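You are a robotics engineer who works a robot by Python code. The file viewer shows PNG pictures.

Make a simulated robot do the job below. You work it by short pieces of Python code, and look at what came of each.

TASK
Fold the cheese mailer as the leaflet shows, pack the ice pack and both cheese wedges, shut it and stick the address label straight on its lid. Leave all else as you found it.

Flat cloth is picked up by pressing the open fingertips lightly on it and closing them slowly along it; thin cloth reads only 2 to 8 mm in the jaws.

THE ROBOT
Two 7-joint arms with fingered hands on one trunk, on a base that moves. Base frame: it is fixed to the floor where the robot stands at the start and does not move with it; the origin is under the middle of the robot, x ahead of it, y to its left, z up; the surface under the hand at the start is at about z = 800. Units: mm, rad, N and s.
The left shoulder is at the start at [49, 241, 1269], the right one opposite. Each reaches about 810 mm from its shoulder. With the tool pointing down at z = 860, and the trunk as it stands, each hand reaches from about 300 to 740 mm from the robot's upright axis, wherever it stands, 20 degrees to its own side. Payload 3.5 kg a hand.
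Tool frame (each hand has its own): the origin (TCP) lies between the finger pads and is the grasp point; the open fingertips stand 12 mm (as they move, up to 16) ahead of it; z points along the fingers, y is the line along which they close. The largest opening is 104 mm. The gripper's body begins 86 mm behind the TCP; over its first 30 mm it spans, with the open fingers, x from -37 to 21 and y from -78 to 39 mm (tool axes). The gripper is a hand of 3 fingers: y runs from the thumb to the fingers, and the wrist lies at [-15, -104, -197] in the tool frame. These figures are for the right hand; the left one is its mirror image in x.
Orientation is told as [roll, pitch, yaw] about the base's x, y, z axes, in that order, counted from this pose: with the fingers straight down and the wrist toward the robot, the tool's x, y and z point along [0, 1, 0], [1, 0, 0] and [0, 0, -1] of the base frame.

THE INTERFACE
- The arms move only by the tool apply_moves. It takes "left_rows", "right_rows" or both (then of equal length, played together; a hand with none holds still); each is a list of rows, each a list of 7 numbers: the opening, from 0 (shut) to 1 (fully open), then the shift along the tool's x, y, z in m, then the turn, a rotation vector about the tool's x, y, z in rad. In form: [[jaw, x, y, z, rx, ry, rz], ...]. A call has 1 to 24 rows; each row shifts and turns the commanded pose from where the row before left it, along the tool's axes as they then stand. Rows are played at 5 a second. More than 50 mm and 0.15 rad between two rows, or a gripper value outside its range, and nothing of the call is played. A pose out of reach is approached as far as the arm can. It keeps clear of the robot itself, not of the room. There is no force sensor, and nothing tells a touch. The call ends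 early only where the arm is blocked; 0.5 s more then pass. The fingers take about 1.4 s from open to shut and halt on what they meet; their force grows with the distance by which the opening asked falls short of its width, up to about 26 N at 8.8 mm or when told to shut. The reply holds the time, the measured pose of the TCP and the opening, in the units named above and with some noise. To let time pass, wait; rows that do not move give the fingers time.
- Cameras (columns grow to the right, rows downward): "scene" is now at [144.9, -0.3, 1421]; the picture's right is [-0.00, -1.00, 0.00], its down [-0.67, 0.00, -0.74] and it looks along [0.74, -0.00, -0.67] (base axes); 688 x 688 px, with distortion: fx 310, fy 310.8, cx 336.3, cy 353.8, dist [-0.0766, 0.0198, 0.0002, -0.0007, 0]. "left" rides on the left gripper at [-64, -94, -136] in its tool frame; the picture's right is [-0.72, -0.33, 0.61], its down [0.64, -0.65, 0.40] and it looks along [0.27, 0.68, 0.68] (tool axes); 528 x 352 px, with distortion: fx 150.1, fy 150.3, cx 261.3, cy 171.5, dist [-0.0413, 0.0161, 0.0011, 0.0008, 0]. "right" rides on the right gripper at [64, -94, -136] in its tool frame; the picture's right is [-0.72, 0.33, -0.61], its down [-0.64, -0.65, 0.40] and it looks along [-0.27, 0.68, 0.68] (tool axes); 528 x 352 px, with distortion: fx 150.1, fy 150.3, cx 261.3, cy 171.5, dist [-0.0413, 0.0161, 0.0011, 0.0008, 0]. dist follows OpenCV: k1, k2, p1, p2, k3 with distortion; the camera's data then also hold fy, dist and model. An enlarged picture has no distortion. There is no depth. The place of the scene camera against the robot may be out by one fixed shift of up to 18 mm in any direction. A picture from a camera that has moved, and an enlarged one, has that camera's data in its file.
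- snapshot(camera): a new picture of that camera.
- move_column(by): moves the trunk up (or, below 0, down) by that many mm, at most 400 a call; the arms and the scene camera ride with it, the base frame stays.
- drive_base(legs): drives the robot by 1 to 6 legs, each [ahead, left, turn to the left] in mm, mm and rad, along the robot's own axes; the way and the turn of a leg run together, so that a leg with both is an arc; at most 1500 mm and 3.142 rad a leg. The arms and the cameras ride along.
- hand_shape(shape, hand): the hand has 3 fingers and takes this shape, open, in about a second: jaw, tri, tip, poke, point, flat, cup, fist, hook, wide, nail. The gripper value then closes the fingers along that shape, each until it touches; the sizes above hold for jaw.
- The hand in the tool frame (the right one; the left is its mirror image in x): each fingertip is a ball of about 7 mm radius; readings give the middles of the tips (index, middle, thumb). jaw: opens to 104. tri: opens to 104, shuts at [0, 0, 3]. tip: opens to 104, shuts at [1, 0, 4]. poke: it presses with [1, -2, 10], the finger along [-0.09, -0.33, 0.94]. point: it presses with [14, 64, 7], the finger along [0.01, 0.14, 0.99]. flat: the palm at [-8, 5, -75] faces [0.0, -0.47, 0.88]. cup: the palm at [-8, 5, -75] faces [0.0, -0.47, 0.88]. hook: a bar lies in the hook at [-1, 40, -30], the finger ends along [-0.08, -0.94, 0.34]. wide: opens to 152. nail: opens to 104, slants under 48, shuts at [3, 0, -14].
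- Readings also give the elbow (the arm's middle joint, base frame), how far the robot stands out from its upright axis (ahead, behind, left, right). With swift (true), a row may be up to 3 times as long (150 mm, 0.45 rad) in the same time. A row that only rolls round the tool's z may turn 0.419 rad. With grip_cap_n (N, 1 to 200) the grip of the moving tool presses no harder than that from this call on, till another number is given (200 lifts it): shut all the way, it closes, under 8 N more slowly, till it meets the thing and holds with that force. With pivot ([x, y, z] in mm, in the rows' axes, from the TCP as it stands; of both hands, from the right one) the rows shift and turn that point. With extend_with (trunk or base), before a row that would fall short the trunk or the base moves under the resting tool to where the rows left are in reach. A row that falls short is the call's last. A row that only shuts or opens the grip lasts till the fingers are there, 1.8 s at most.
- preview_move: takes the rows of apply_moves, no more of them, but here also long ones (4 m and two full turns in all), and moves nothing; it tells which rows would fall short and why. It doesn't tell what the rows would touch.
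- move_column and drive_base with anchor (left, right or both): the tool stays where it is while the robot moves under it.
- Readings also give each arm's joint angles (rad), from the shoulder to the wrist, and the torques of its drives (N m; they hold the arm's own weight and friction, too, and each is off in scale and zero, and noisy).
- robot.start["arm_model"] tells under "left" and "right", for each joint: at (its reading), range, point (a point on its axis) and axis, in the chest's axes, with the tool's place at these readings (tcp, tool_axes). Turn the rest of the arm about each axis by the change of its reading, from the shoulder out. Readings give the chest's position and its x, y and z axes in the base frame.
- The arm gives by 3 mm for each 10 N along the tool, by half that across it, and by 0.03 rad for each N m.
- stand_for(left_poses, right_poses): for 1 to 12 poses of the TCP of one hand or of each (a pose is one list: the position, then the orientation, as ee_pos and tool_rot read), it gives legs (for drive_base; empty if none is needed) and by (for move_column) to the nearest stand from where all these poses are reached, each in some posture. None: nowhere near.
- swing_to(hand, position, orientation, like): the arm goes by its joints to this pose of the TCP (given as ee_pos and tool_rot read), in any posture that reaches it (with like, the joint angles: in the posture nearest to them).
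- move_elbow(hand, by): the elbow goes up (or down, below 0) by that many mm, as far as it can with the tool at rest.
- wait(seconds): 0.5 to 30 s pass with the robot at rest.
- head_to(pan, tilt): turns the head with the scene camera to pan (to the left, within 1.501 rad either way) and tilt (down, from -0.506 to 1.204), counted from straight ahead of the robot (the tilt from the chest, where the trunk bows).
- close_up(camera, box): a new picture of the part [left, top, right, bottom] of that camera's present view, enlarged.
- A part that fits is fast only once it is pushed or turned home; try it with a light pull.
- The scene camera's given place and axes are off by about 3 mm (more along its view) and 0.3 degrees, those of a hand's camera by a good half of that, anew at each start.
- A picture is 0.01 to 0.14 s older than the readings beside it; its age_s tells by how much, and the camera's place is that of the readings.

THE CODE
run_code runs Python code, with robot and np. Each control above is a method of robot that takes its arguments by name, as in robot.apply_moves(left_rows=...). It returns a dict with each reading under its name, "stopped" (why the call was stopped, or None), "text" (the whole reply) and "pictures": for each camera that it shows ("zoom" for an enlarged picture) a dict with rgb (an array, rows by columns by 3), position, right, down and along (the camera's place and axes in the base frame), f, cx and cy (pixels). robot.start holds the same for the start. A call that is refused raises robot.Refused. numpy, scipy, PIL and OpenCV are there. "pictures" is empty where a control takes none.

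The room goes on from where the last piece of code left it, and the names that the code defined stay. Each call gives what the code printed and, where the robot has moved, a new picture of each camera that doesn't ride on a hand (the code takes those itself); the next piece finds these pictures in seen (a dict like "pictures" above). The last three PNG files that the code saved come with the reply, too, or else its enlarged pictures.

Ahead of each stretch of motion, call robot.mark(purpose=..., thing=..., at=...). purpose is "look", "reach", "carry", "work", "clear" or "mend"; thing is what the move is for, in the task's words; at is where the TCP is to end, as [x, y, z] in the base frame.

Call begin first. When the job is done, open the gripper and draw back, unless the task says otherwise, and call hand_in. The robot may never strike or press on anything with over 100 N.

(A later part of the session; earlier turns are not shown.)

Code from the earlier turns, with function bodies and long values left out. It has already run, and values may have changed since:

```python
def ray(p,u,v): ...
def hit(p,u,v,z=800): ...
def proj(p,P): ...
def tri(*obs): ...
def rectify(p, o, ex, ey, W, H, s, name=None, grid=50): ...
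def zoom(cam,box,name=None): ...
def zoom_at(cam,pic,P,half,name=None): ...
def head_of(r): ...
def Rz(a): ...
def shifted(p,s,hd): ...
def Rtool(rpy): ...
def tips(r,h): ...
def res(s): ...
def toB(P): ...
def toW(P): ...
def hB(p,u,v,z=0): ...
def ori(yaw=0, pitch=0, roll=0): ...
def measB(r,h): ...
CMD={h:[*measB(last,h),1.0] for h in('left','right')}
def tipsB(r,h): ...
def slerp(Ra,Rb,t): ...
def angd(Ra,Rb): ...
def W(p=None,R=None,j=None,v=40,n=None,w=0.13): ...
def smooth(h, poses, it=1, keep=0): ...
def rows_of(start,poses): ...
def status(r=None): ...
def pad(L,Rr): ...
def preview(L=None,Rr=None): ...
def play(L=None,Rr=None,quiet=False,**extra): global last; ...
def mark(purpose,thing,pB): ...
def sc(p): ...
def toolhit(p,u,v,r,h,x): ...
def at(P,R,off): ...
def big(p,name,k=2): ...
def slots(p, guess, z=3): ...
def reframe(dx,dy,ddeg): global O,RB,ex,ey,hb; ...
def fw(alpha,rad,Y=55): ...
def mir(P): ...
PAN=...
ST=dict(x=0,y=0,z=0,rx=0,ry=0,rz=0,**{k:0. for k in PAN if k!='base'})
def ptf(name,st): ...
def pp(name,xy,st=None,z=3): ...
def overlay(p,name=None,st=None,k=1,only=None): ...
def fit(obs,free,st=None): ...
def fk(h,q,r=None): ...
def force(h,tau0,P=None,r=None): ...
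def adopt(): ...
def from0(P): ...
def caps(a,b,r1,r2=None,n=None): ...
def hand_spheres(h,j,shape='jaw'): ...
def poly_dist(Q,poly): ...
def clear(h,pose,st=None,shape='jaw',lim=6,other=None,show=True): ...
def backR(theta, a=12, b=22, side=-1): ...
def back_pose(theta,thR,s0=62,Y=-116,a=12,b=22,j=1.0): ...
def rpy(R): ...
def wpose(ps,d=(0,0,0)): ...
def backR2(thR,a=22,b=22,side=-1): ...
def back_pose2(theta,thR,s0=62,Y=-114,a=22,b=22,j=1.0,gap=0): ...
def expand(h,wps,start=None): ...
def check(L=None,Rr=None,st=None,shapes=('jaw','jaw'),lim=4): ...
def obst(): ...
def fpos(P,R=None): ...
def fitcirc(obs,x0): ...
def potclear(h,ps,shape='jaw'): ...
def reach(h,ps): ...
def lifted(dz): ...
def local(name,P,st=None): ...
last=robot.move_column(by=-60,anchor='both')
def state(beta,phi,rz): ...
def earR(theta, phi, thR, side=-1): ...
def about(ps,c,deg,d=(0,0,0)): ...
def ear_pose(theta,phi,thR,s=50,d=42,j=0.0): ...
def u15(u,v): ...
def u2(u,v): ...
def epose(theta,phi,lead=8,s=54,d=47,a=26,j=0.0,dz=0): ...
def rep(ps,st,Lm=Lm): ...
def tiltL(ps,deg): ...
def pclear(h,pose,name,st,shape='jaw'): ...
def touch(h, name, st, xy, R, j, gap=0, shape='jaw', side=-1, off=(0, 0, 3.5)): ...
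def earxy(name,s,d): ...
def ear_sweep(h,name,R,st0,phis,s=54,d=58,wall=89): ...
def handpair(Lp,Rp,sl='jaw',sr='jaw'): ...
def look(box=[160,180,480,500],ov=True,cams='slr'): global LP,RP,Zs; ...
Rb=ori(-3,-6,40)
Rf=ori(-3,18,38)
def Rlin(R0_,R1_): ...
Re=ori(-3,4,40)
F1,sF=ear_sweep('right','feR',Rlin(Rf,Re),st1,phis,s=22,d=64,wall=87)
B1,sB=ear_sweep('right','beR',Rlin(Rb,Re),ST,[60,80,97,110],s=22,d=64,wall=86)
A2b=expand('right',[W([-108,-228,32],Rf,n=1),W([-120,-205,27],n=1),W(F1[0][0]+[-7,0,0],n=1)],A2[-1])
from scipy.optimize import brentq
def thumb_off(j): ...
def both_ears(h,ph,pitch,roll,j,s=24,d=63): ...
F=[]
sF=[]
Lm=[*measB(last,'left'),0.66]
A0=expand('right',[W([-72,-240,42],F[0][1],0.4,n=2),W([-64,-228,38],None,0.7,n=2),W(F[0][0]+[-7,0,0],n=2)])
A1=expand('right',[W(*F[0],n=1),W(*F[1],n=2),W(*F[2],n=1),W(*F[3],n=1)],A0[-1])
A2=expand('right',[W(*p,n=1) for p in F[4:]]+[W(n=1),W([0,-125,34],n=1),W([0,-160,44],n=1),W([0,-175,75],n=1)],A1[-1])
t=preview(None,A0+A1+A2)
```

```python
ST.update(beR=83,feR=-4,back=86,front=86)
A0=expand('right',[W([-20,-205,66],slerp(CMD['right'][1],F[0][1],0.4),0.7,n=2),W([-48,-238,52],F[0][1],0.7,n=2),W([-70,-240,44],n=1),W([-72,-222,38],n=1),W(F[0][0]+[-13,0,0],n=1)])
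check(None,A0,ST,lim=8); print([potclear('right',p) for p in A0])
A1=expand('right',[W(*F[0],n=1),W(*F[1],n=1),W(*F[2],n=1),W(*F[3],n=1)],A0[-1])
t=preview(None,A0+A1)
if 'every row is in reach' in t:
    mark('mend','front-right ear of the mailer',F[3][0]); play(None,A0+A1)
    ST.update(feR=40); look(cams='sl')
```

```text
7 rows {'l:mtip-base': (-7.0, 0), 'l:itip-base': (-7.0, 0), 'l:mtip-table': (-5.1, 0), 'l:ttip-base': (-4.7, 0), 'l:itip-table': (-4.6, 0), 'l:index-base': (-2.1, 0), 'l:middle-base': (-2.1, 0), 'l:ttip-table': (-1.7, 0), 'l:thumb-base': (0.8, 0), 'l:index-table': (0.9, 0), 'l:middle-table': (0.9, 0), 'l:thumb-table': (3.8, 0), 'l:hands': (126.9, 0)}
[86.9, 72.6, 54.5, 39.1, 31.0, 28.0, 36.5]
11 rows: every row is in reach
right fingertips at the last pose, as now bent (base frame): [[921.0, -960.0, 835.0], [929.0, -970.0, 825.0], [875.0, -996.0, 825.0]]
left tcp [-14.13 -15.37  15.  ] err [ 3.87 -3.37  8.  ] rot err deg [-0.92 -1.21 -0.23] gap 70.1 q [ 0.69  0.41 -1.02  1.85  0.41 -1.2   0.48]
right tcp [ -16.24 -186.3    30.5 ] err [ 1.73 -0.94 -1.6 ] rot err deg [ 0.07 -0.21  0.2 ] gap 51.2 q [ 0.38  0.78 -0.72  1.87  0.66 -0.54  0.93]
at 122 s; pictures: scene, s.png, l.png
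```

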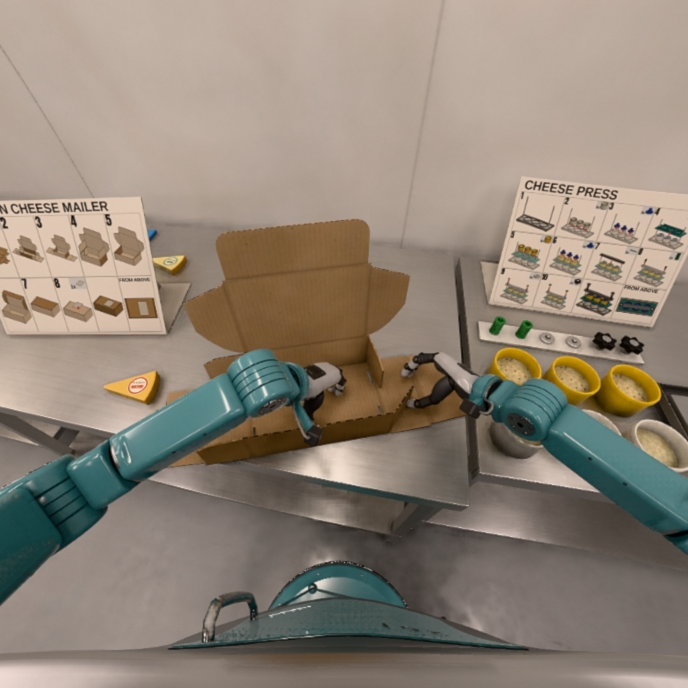

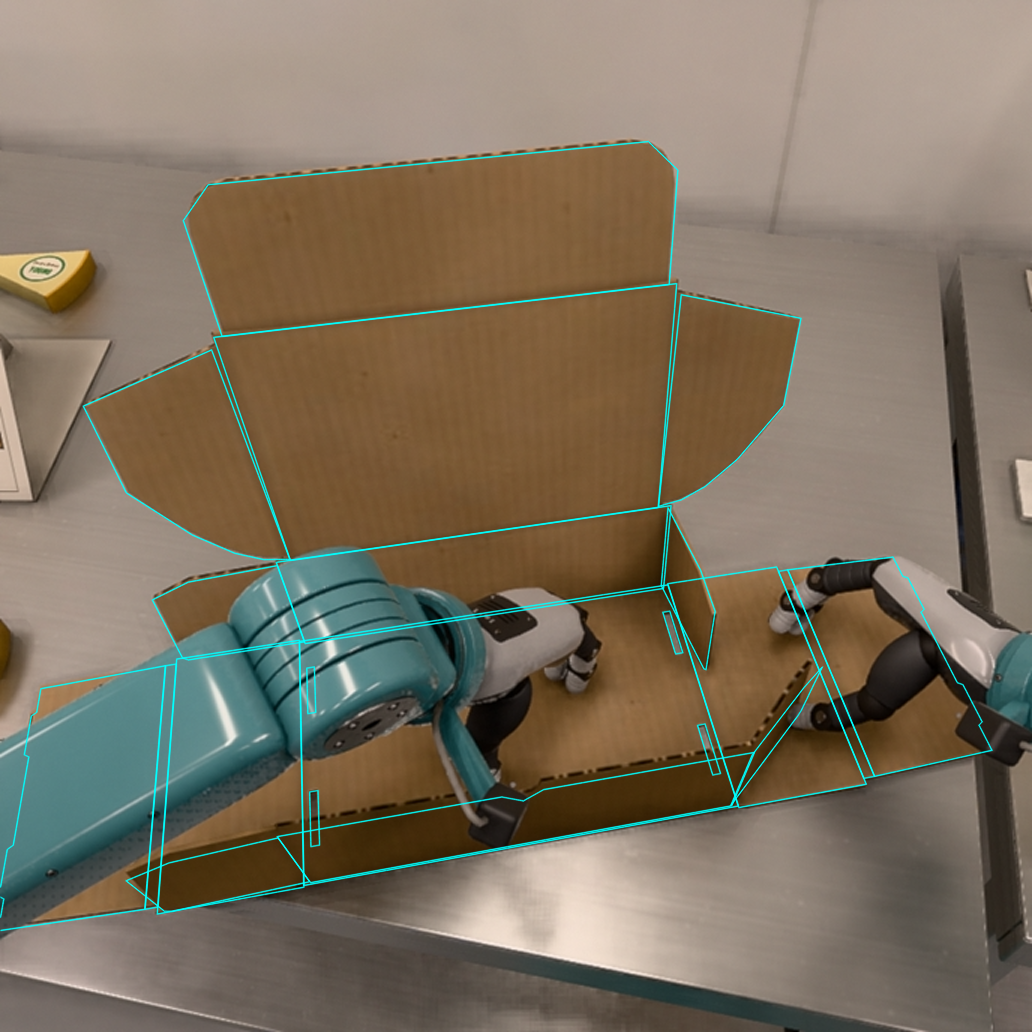

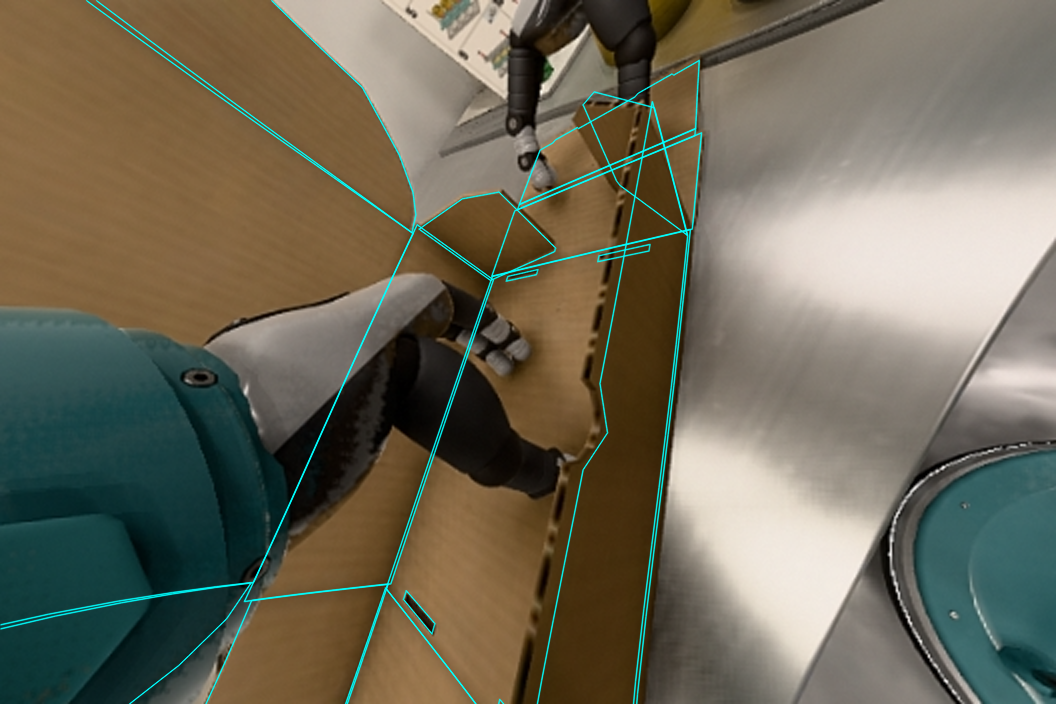

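```python
A2=expand('right',[W(*p,n=1) for p in F[4:]]+[W(n=1),W([0,-125,34],n=1),W([0,-158,46],n=1),W([-3,-168,85],n=1)])
mark('work','front-right ear of the mailer',F[-1][0]); play(None,A2); ST.update(feR=86,front=88); look()
```

```text
left tcp [-14.17 -14.24  14.8 ] err [ 3.83 -2.24  7.8 ] rot err deg [-1.01 -1.28 -0.29] gap 69.9 q [ 0.69  0.41 -1.02  1.85  0.41 -1.2   0.48]
right tcp [  -2.47 -170.84   83.4 ] err [ 0.53 -2.84 -1.6 ] rot err deg [ 0.15 -0.29 -0.1 ] gap 44.4 q [ 0.69  0.82 -0.85  1.85  1.03 -0.73  0.8 ]
at 125 s; pictures: scene, s.png, l.png, r.png
```

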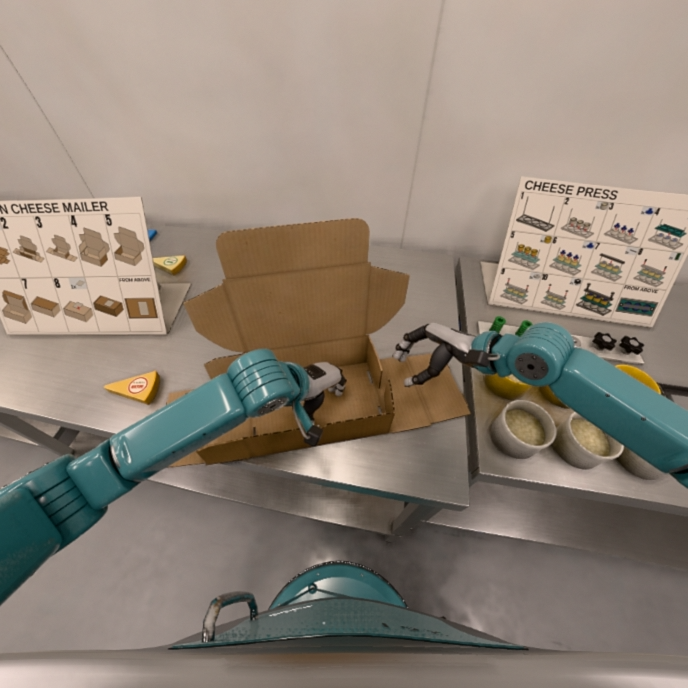

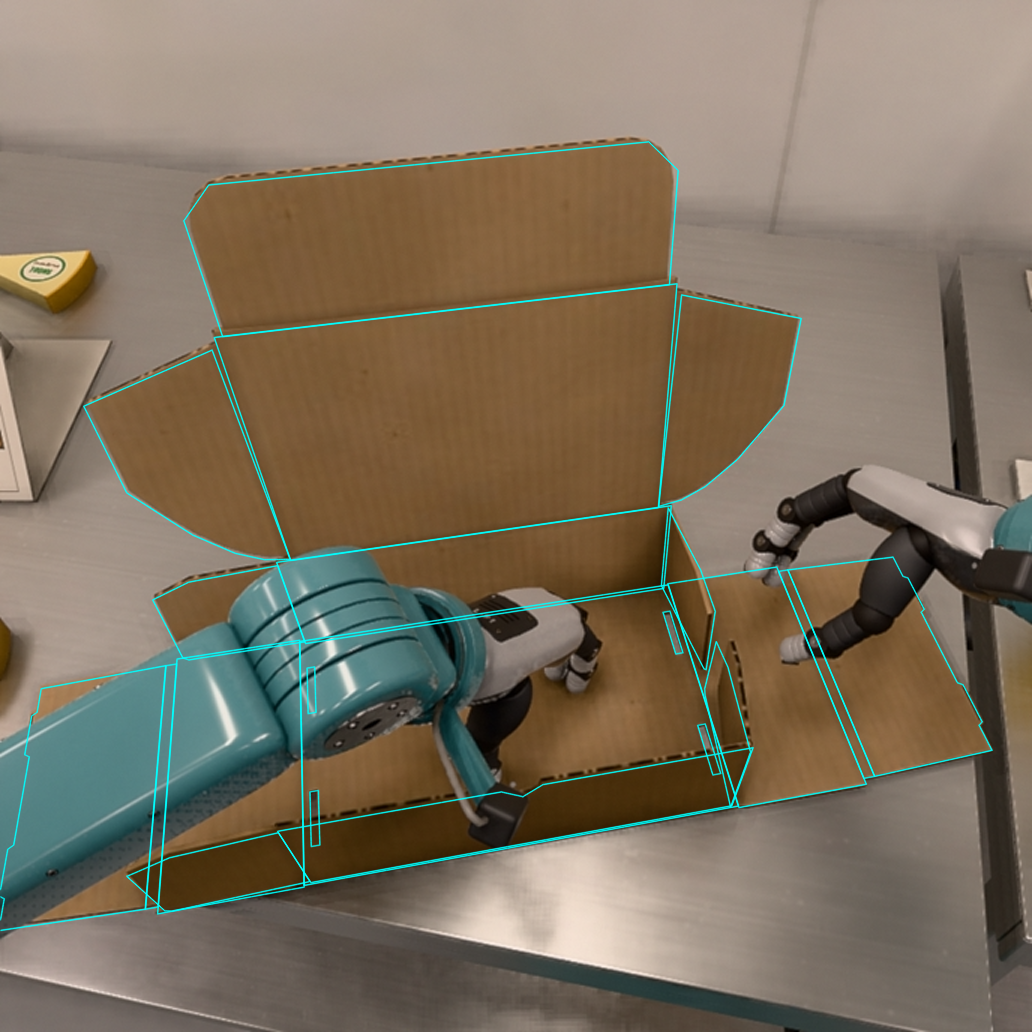

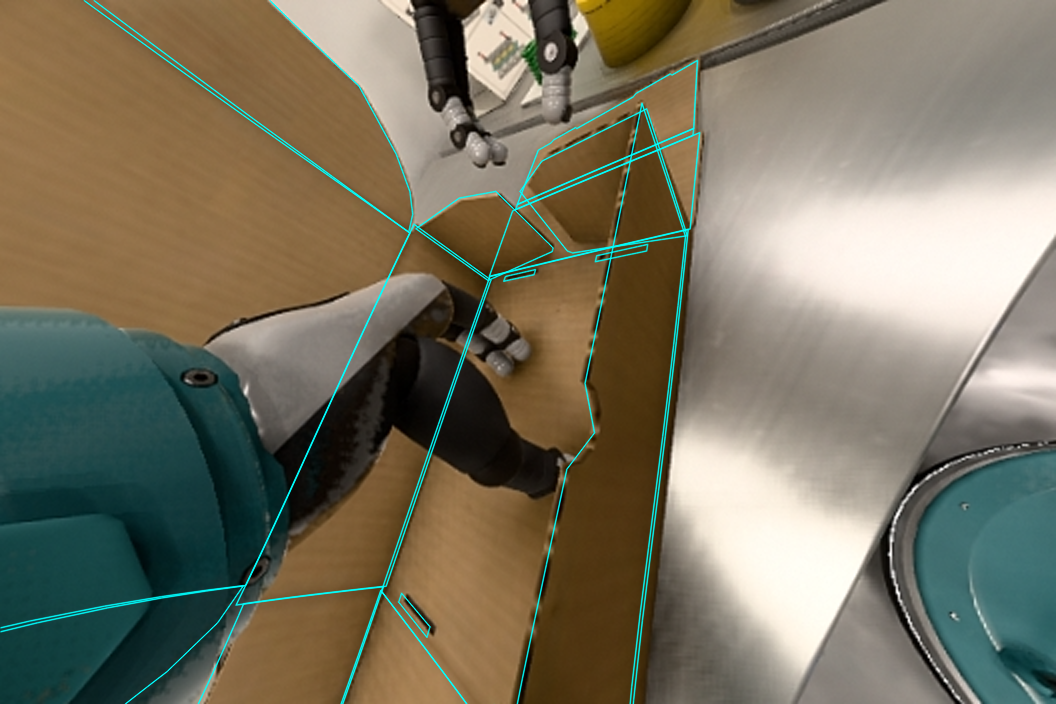

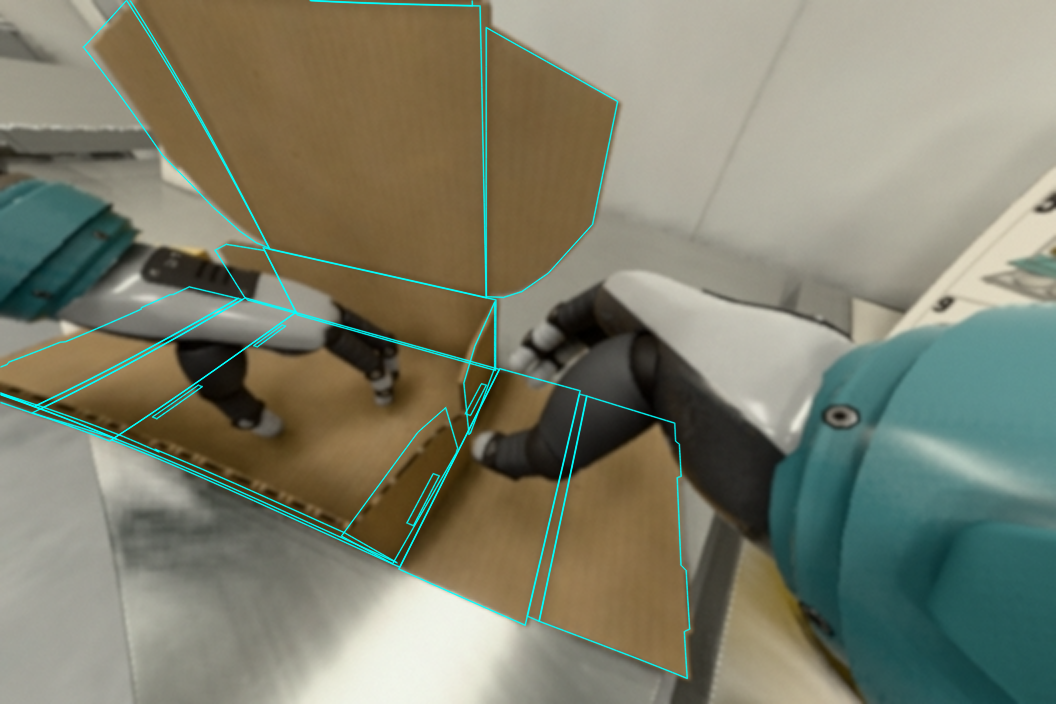

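```python
ST.update(feR=80,beR=85,front=88.5,back=85,lid=-1)
RbL=ori(3,-6,-40); RfL=ori(3,18,-38); ReL=ori(3,4,-40)
BL,sB=ear_sweep('left','beL',Rlin(RbL,ReL),ST,[0,14,28,44,62,80,98,114,129],s=22,d=63,wall=86)
st1=dict(ST,beL=85); FL,sF=ear_sweep('left','feL',Rlin(RfL,ReL),st1,[0,14,28,44,62,80,98,114,130],s=22,d=63,wall=89)
Rhold=[np.array([-12,-58,7.]),ori(43,-1.5),0.66]; Rm=[Rhold[0]+[1,1,7],Rhold[1],0.66]
for ps,st in zip(BL+FL,sB+sF): print(ps[0].round(1),reach('left',ps),clear('left',ps,st,'jaw',4,Rm,False))
c0=CMD['left']; Ra=c0[1]
L=expand('left',[W(c0[0]+[0,0,18],n=2),W([-12,30,36],slerp(Ra,RbL,0.2),0.5,n=2),W([5,125,48],slerp(Ra,RbL,0.55),0.2,n=3),W([32,200,56],slerp(Ra,RbL,0.8),0.0,n=2),W([78,238,54],RbL,n=2),W([116,232,42],n=1),W([122,206,28],n=1),W(BL[0][0]+[7,0,0],n=1)])
c1=CMD['right']; Rc=c1[1]
Rr=expand('right',[W([-5,-168,112],slerp(Rc,Rhold[1],0.2),0.5,n=2),W([-10,-135,122],slerp(Rc,Rhold[1],0.55),0.66,n=3),W([-12,-75,112],slerp(Rc,Rhold[1],0.9),n=3),W([-12,-58,70],Rhold[1],n=2),W([-12,-58,26],n=2),W(Rhold[0],n=2)])
L=smooth('left',L,keep=1); Rr=smooth('right',Rr,keep=2)
check(L,Rr,ST,lim=6); t=preview(L,Rr)
```

```text
[108.2 190.8  24.6] 449 {'thumb-beL': 0.0, 'hands': 214.1}
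[ 88. 193.  26.] 428 {'thumb-beL': 0.0, 'ttip-beL': 1.2, 'hands': 209.8}
[ 70.5 190.5  27.2] 408 {'thumb-beL': 1.5, 'ttip-beL': 0.0, 'hands': 202.1}
[ 52.9 182.8  28.5] 388 {'thumb-beL': 2.2, 'ttip-beL': 0.0, 'hands': 190.1}
[ 36.6 168.2  29.6] 369 {'thumb-beL': 2.8, 'ttip-beL': 0.0, 'itip-beL': 3.7, 'hands': 172.7}
[ 26.2 149.5  30.3] 357 {'index-beL': 4.0, 'ttip-beL': 0.8, 'itip-beL': 0.0, 'hands': 153.0}
[ 22.1 132.2  30.6] 353 {'index-beL': 3.5, 'itip-beL': 0.0, 'hands': 135.3}
[ 22.7 115.9  30.6] 354 {'index-beL': 2.8, 'itip-beL': 0.0, 'hands': 119.2}
[ 27.2 100.6  30.2] 359 {'index-beL': 1.9, 'itip-beL': 0.0, 'hands': 104.9}
[-108.7  190.5   25.7] 283 {'index-feL': 0.0, 'hands': 223.1}
[-89.  193.1  26.1] 289 {'index-feL': 0.0, 'itip-feL': 1.8, 'hands': 216.5}
[-71.5 191.1  26.4] 295 {'index-feL': 0.8, 'itip-feL': 0.0, 'hands': 207.9}
[-54.2 184.3  26.7] 304 {'index-feL': 1.7, 'itip-feL': 0.0, 'hands': 195.8}
[-37.5 170.8  27. ] 314 {'index-feL': 2.6, 'itip-feL': 0.0, 'hands': 178.4}
[-26.1 152.1  27.2] 323 {'index-feL': 3.4, 'itip-feL': 0.0, 'hands': 157.6}
[-21.8 130.1  27.3] 325 {'ttip-feL': 1.3, 'itip-feL': 0.0, 'hands': 135.2}
[-23.3 113.   27.3] 325 {'thumb-feL': 3.0, 'ttip-feL': 0.0, 'itip-feL': 3.1, 'index-beL': 3.2, 'hands': 118.9}
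[-28.7  97.8  27.2] 323 {'thumb-feL': 2.4, 'ttip-feL': 0.0, 'hands': 105.5}
14 rows {'r:mtip-base': (-7.0, 13), 'r:itip-base': (-7.0, 13), 'r:mtip-table': (-5.1, 13), 'r:ttip-base': (-4.7, 13), 'r:itip-table': (-4.6, 13), 'r:index-base': (-2.1, 13), 'r:middle-base': (-2.1, 13), 'r:ttip-table': (-1.7, 13), 'r:thumb-base': (0.8, 13), 'l:mtip-base': (0.9, 0), 'r:index-table': (0.9, 13), 'r:middle-table': (0.9, 13), 'l:itip-base': (1.4, 0), 'r:thumb-table': (3.8, 13), 'l:mtip-table': (3.9, 0), 'l:ttip-base': (4.3, 0), 'l:itip-table': (4.4, 0), 'l:hands': (102.4, 0)}
14 rows: every row is in reach
left fingertips at the last pose, as now bent (base frame): [[779.0, -594.0, 820.0], [769.0, -586.0, 809.0], [713.0, -647.0, 824.0]]
right fingertips at the last pose, as now bent (base frame): [[814.0, -856.0, 801.0], [831.0, -857.0, 801.0], [815.0, -915.0, 804.0]]
at 125 s; pictures: scene
```

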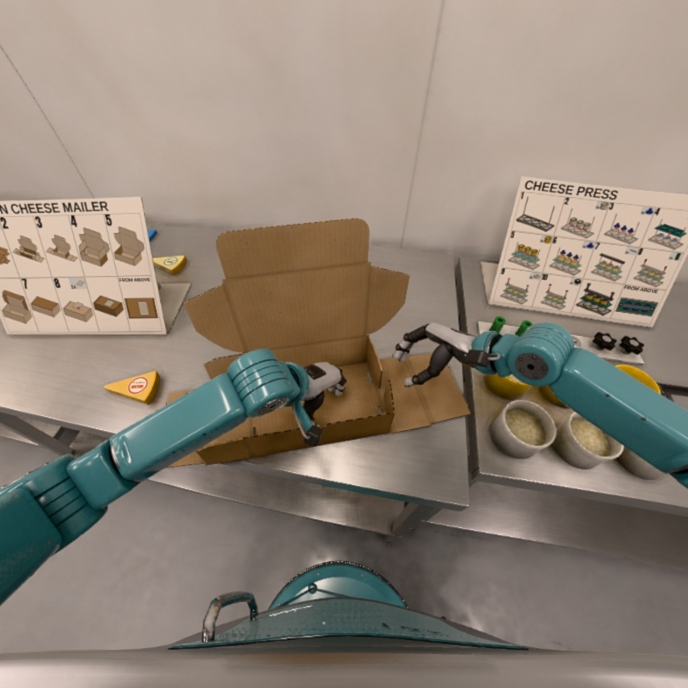

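```python
mark('reach','back-left ear of the mailer',L[-1][0]); play(L,Rr)
A1=expand('left',[W(*BL[0],n=1),W(*BL[1],n=1),W(*BL[2],n=1),W(*BL[3],n=1)])
mark('work','back-left ear of the mailer',BL[-1][0]); play(A1,None)
ST.update(beL=40); look(cams='sr')
```

```text
left tcp [115.04 189.13  23.2 ] err [-0.11 -1.63 -1.42] rot err deg [ 0.1  -0.01 -0.16] gap 0.0 q [ 0.47  0.81 -0.55  1.53  1.17 -0.67  0.62]
right tcp [ -7.63 -57.46  13.9 ] err [4.37 0.54 6.9 ] rot err deg [ 1.1  -1.26 -0.07] gap 66.4 q [ 0.96  0.44 -1.27  1.68  0.77 -0.96  0.24]
left tcp [ 54.49 180.58  26.9 ] err [ 1.61 -2.24 -1.58] rot err deg [-0.16  0.01  0.08] gap 0.0 q [ 0.16  0.86 -0.41  1.87  0.78 -0.61  0.98]
right tcp [ -7.98 -57.54  13.8 ] err [4.02 0.46 6.8 ] rot err deg [ 1.02 -1.26 -0.07] gap 67.5 q [ 0.96  0.44 -1.27  1.69  0.76 -0.96  0.25]
at 130 s; pictures: scene, s.png, r.png
```

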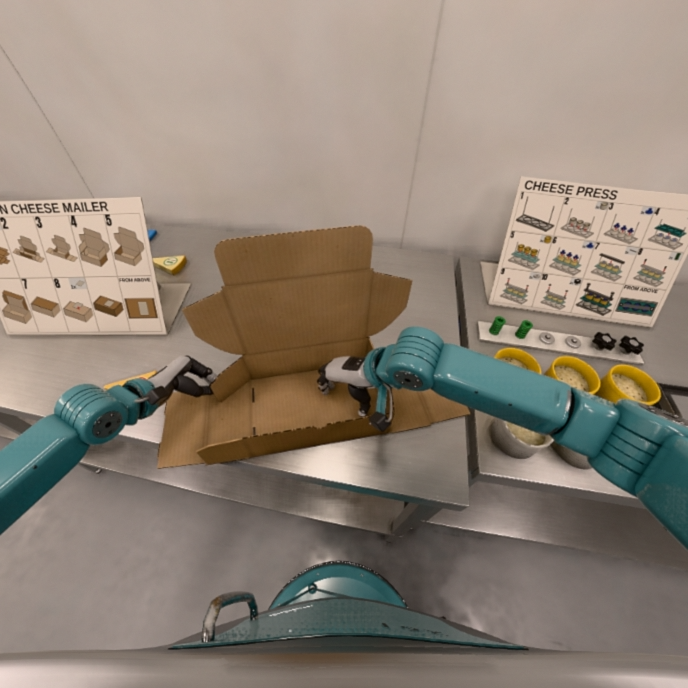

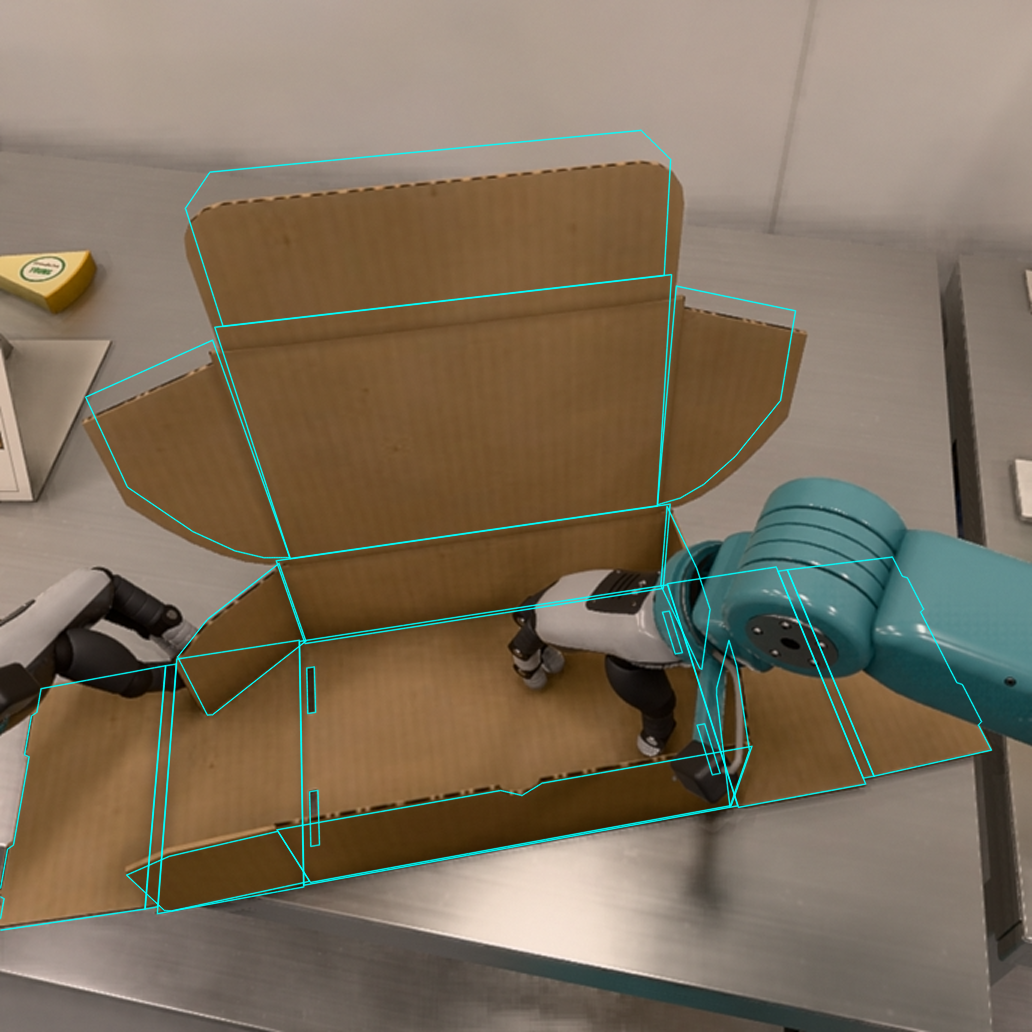

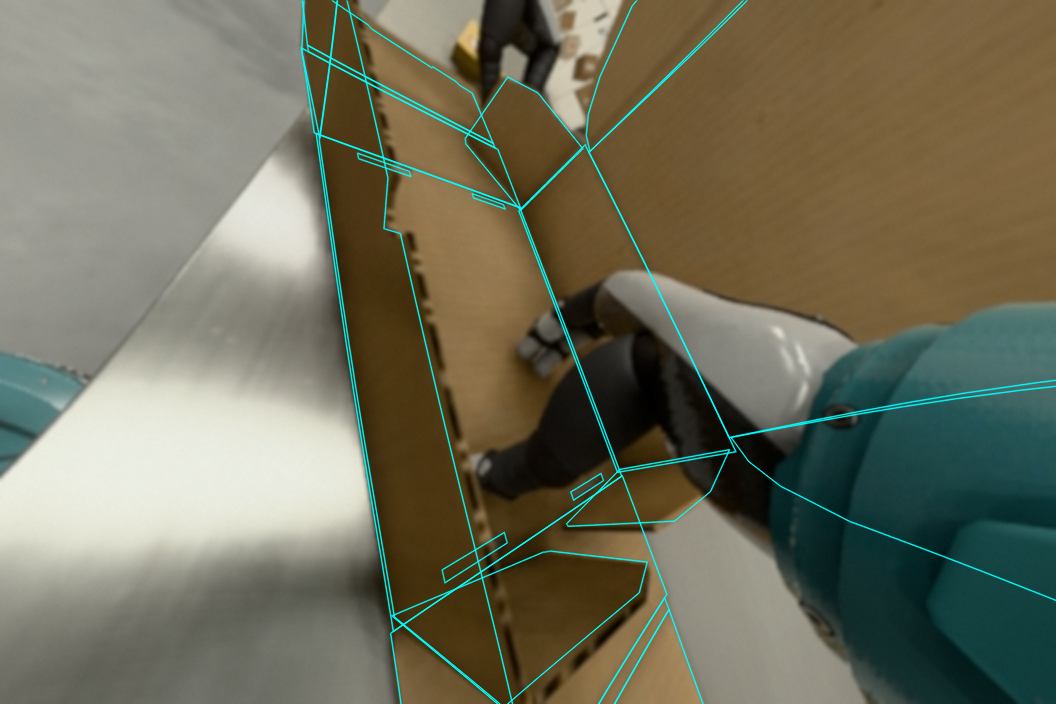

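```python
ST.update(back=89,lid=0,front=89.5)
A1=expand('left',[W(*p,n=1) for p in BL[4:]]+[W(n=1)])
A2=expand('left',[W([24,128,32],n=1),W([14,160,33],n=1),W([-8,192,34],n=1),W([-38,222,36],slerp(ReL,RfL,0.4),n=1),W([-74,238,36],slerp(ReL,RfL,0.8),n=1),W([-112,234,33],RfL,n=1),W([-124,208,28],n=1),W(FL[0][0]+[-7,0,0],n=1)],A1[-1])
A3=expand('left',[W(*p,n=1) for p in FL[:4]],A2[-1])
check(A2[2:],None,dict(ST,beL=85),lim=5)
t=preview(A1+A2+A3,None)
if 'every row is in reach' in t:
    mark('work','back-left ear of the mailer',BL[-1][0]); play(A1,None,quiet=True)
    mark('work','front-left ear of the mailer',FL[-1][0]); play(A2+A3,None)
    ST.update(beL=85,feL=42); look([130,200,450,520],cams='sr')
```

```text
6 rows {'r:mtip-base': (-7.0, 0), 'r:itip-base': (-7.0, 0), 'r:mtip-table': (-5.1, 0), 'r:ttip-base': (-4.7, 0), 'r:itip-table': (-4.6, 0), 'r:index-base': (-2.1, 0), 'r:middle-base': (-2.1, 0), 'r:ttip-table': (-1.7, 0), 'r:thumb-base': (0.8, 0), 'r:index-table': (0.9, 0), 'r:middle-table': (0.9, 0), 'r:thumb-table': (3.8, 0), 'l:index-feL': (4.7, 5), 'l:hands': (195.2, 0)}
18 rows: every row is in reach
left fingertips at the last pose, as now bent (base frame): [[630.0, -739.0, 826.0], [619.0, -731.0, 816.0], [622.0, -738.0, 823.0]]
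left tcp [-53.21 183.12  25.5 ] err [ 0.95 -1.23 -1.23] rot err deg [ 0.04  0.29 -0.07] gap 0.0 q [-0.42  0.6  -0.09  2.24  0.24 -0.56  1.08]
right tcp [ -8.49 -57.06  13.9 ] err [3.51 0.94 6.9 ] rot err deg [ 1.26 -1.27  0.15] gap 66.3 q [ 0.96  0.44 -1.27  1.68  0.77 -0.95  0.24]
at 134 s; pictures: scene, s.png, r.png
```

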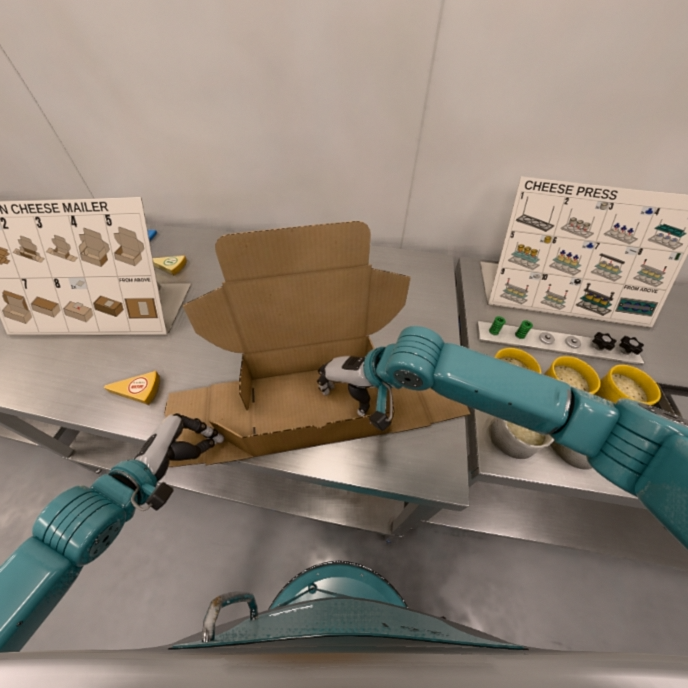

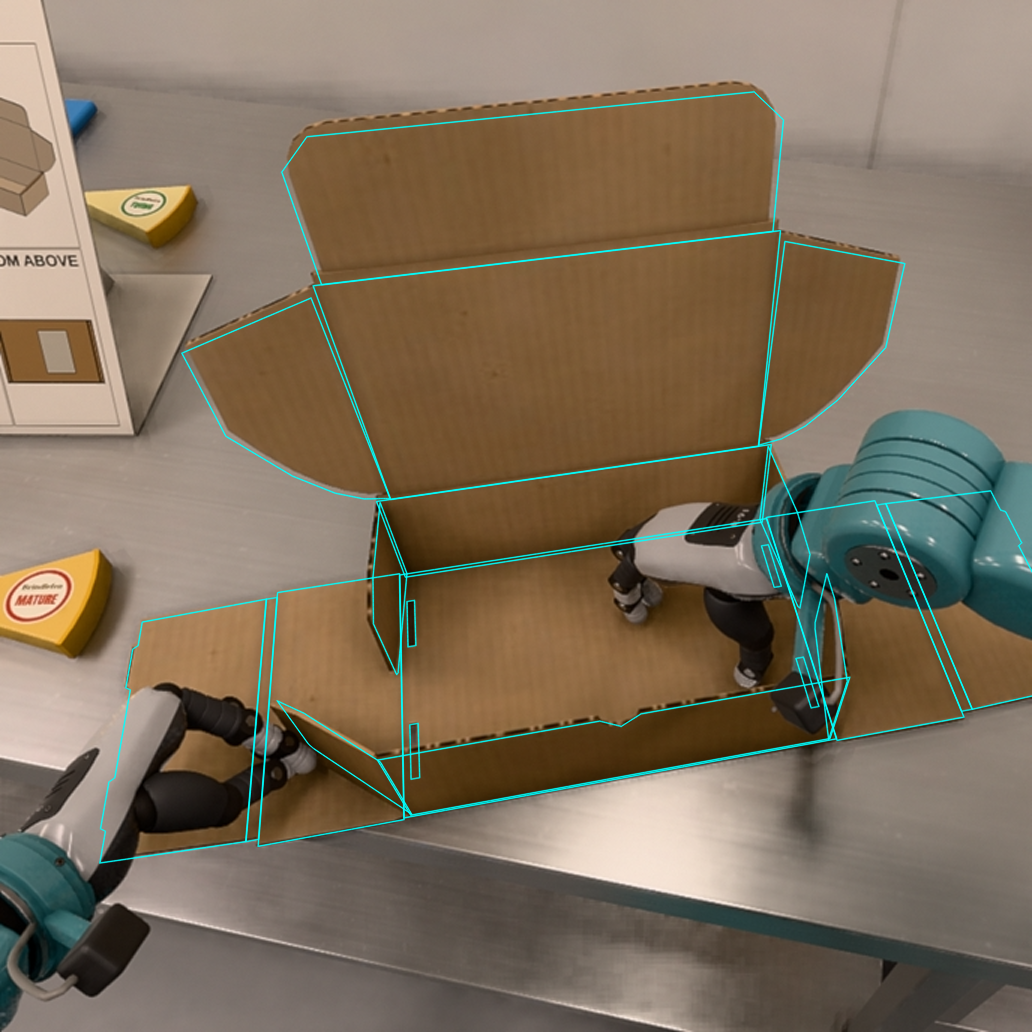

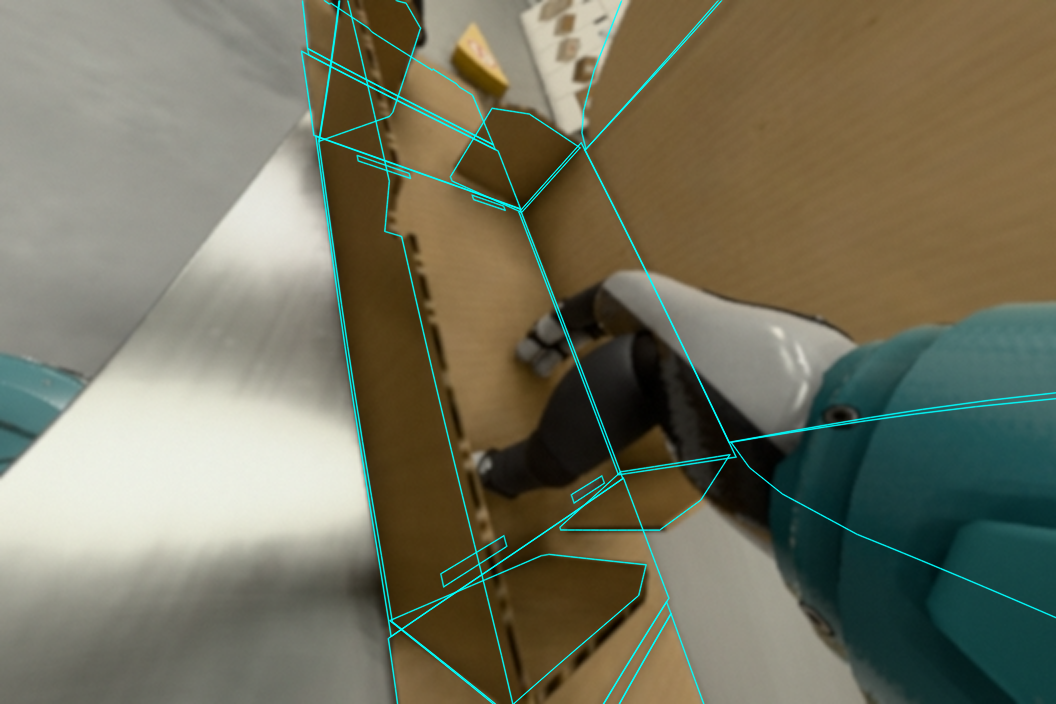

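```python
A1=expand('left',[W(*p,n=1) for p in FL[4:]]+[W(n=1),W([-27,126,30],n=1),W([-27,162,38],n=1)])
mark('work','front-left ear of the mailer',FL[-1][0]); play(A1,None)
ST.update(beL=83,feL=85,back=87,front=89)
def flap_st(sd,al,psi,base=None):
    st=dict(base or ST); st['side'+sd]=al; st['top'+sd]=psi/2; st['in'+sd]=psi/2
    if al>60:
        for e in ('fe','be'): st[e+sd]=max(st[e+sd],60+al/3)
    return st
def fing_off(h,j): return ((-2.5 if h=='right' else 2.5),7.5+51.5*j,3.7)
def flap_pose(h,sd,al,psi,r,X,yaw,pitch,j,digit='thumb',gap=0):
    st=flap_st(sd,al,psi); sg=1 if sd=='L' else -1
    off=thumb_off(j) if digit=='thumb' else fing_off(h,j)
    R=ori(yaw,pitch); Rp,_=ptf('in'+sd,st); n=-Rp[:,2]; c=pp('in'+sd,[(X,sg*(217+r),1.5)],st)-R@np.array(off)
    S,N=hand_spheres(h,j); m=np.isin(N,['ttip','thumb'] if digit=='thumb' else ['itip','mtip','index','middle']); u=60.
    for _ in range(80):
        Q=local('in'+sd,S[m,:3]@R.T+c+n*u,st)
        d=(np.hypot(poly_dist(Q[:,:2],PAN['in'+sd][2]),np.maximum(np.abs(Q[:,2]-1.5)-1.5,0))-S[m,3]).min()
        if d-gap<0.05: break
        u-=max(0.05,(d-gap)*0.8)
    return [c+n*u,R,j],st
Rm=[*measB(last,'right'),0.66]
plan=[(0,0,64,-66,48,0.7),(8,8,64,-66,48,0.7),(17,18,64,-68,47,0.7),(28,29,63,-70,46,0.66),(40,40,60,-73,44,0.6),(55,45,58,-77,42,0.5),(72,46,56,-81,40,0.4),(90,47,54,-85,38,0.25),(91,62,52,-88,36,0.1),(91,72,50,-90,32,0.0)]
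for al,psi,r,yaw,pt,j in plan:
    ps,st=flap_pose('left','L',al,psi,r,-56,yaw,pt,j); tb=ps[0]+ps[1]@np.array(thumb_off(j))
    print(al,psi,ps[0].round(),'thumb',tb.round(),reach('left',ps),{k:v for k,v in clear('left',ps,st,'jaw',6,Rm,False).items() if 'table' not in k})
look([130,200,450,520],cams='sr')
```

```text
left tcp [-27.72 161.48  37.8 ] err [-0.72 -0.52 -0.2 ] rot err deg [-0.26 -0.11 -0.19] gap 0.0 q [-0.21  0.7  -0.19  2.2   0.41 -0.69  1.1 ]
right tcp [ -8.42 -56.99  13.8 ] err [3.58 1.01 6.8 ] rot err deg [ 1.26 -1.27  0.15] gap 66.0 q [ 0.96  0.44 -1.27  1.68  0.78 -0.95  0.24]
0 0 [-45. 256.  -2.] thumb [-56. 281. -36.] 473 {'thumb-inL': 0.0, 'hands': 239.3}
8 8 [-45. 259.  43.] thumb [-56. 284.   9.] 441 {'thumb-inL': 0.0, 'hands': 242.1}
17 18 [-46. 248.  86.] thumb [-56. 274.  52.] 409 {'thumb-inL': 0.0, 'hands': 232.6}
28 29 [-47. 222. 124.] thumb [-56. 247.  92.] 376 {'thumb-inL': 0.9, 'ttip-inL': 0.0, 'hands': 215.1}
40 40 [-48. 189. 146.] thumb [-56. 214. 117.] 353 {'thumb-inL': 2.9, 'ttip-inL': 0.0, 'hands': 191.7}
55 45 [-51. 153. 157.] thumb [-56. 176. 133.] 341 {'thumb-inL': 4.3, 'ttip-inL': 0.0, 'hands': 165.7}
72 46 [-53. 115. 159.] thumb [-56. 135. 139.] 338 {'thumb-inL': 5.1, 'ttip-inL': 0.0, 'hands': 135.3}
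90 47 [-55.  78. 147.] thumb [-56.  93. 132.] 348 {'thumb-inL': 5.5, 'mtip-inL': 5.1, 'ttip-inL': 0.0, 'hands': 101.7}
91 62 [-56.  73. 129.] thumb [-56.  82. 120.] 361 {'thumb-inL': 5.4, 'mtip-inL': 3.0, 'ttip-inL': 0.0, 'itip-inL': 3.2, 'hands': 92.8}
91 72 [-56.  73. 117.] thumb [-56.  78. 111.] 366 {'thumb-inL': 5.3, 'mtip-inL': 2.7, 'ttip-inL': 0.0, 'itip-inL': 3.2, 'hands': 92.2}
at 137 s; pictures: scene, s.png, r.png
```

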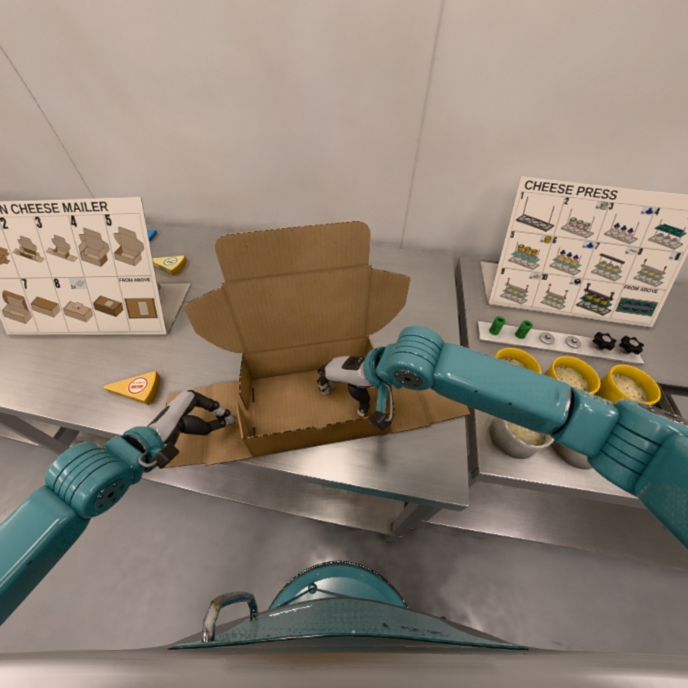

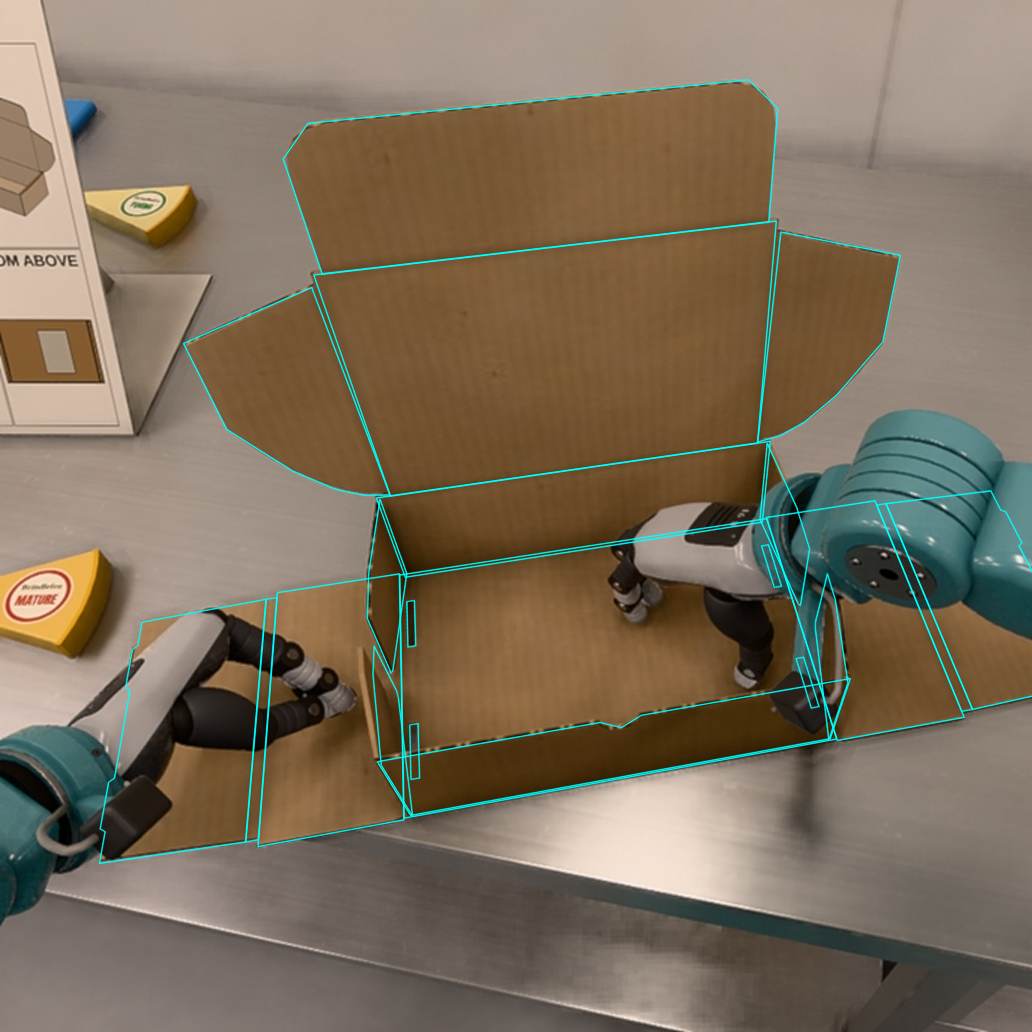

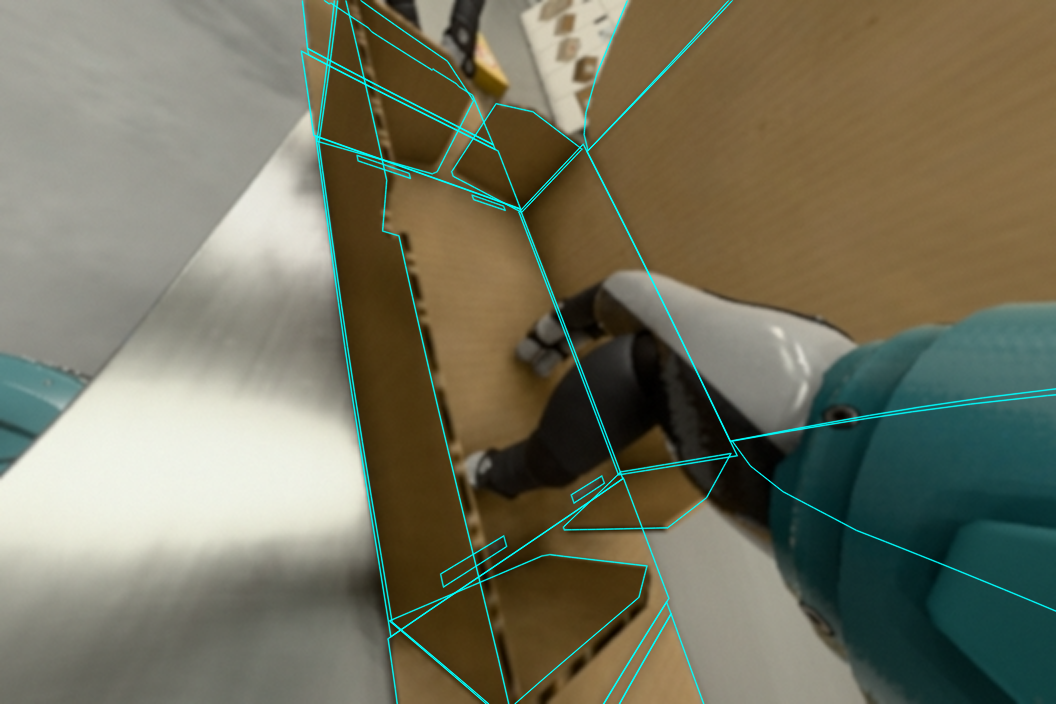

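```python
ST.update(feL=78)
PF=[flap_pose('left','L',al,psi,r,-59,yaw,pt,j) for al,psi,r,yaw,pt,j in plan]
s0=flap_pose('left','L',0,0,64,-59,-66,48,0.7,gap=4)[0]; z=s0[1][:,2]
c0=CMD['left']
A0=expand('left',[W([-45,235,70],slerp(c0[1],s0[1],0.45),0.5,n=3),W(s0[0]-85*z+[0,0,8],s0[1],0.7,n=4),W(s0[0]-48*z,n=1),W(s0[0],n=2)])
A0=smooth('left',A0,keep=3)
def tabclear(h,ps,shape='jaw'):
    A,Bq=from0([-285,-238,0])[:2],from0([-151,381,0])[:2]; t=(Bq-A)/np.linalg.norm(Bq-A); n=np.array([-t[1],t[0]])
    S,N=hand_spheres(h,ps[2],shape); C=S[:,:3]@ps[1].T+ps[0]; o=(C[:,:2]-A)@n
    return round(float((np.hypot(np.maximum(o,0),np.maximum(C[:,2],0))-S[:,3]).min()),1)
print([tabclear('left',p) for p in A0]); check(A0,None,ST,lim=6)
A1=expand('left',[W(*p[0],v=30) for p in PF[1:6]],A0[-1])
A2=expand('left',[W(*p[0],v=30) for p in PF[6:]],A1[-1])
t=preview(A0+A1,None); t2=preview(A0+A1+A2,None)
```

```text
[29.3, 37.5, 40.7, 43.7, 46.5, 47.5, 48.2, 50.5, 53.7, 57.7, 61.9, 38.8, 26.1, 13.3]
14 rows {'l:ttip-table': (-50.7, 13), 'l:thumb-table': (-47.0, 13), 'r:mtip-base': (-7.0, 0), 'r:itip-base': (-7.0, 0), 'l:cam-table': (-6.8, 13), 'r:mtip-table': (-5.1, 0), 'r:ttip-base': (-4.7, 0), 'r:itip-table': (-4.6, 0), 'l:flange-table': (-2.8, 13), 'r:index-base': (-2.1, 0), 'r:middle-base': (-2.1, 0), 'r:ttip-table': (-1.7, 0), 'r:thumb-base': (0.8, 0), 'r:index-table': (0.9, 0), 'r:middle-table': (0.9, 0), 'r:thumb-table': (3.8, 0), 'l:thumb-inL': (4.0, 13), 'l:hands': (181.4, 0)}
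24 rows: every row is in reach
left fingertips at the last pose, as now bent (base frame): [[643.0, -765.0, 953.0], [657.0, -753.0, 956.0], [648.0, -758.0, 958.0]]
30 rows: every row is in reach
left fingertips at the last pose, as now bent (base frame): [[692.0, -827.0, 913.0], [708.0, -818.0, 915.0], [699.0, -821.0, 917.0]]
at 137 s; pictures: scene
```

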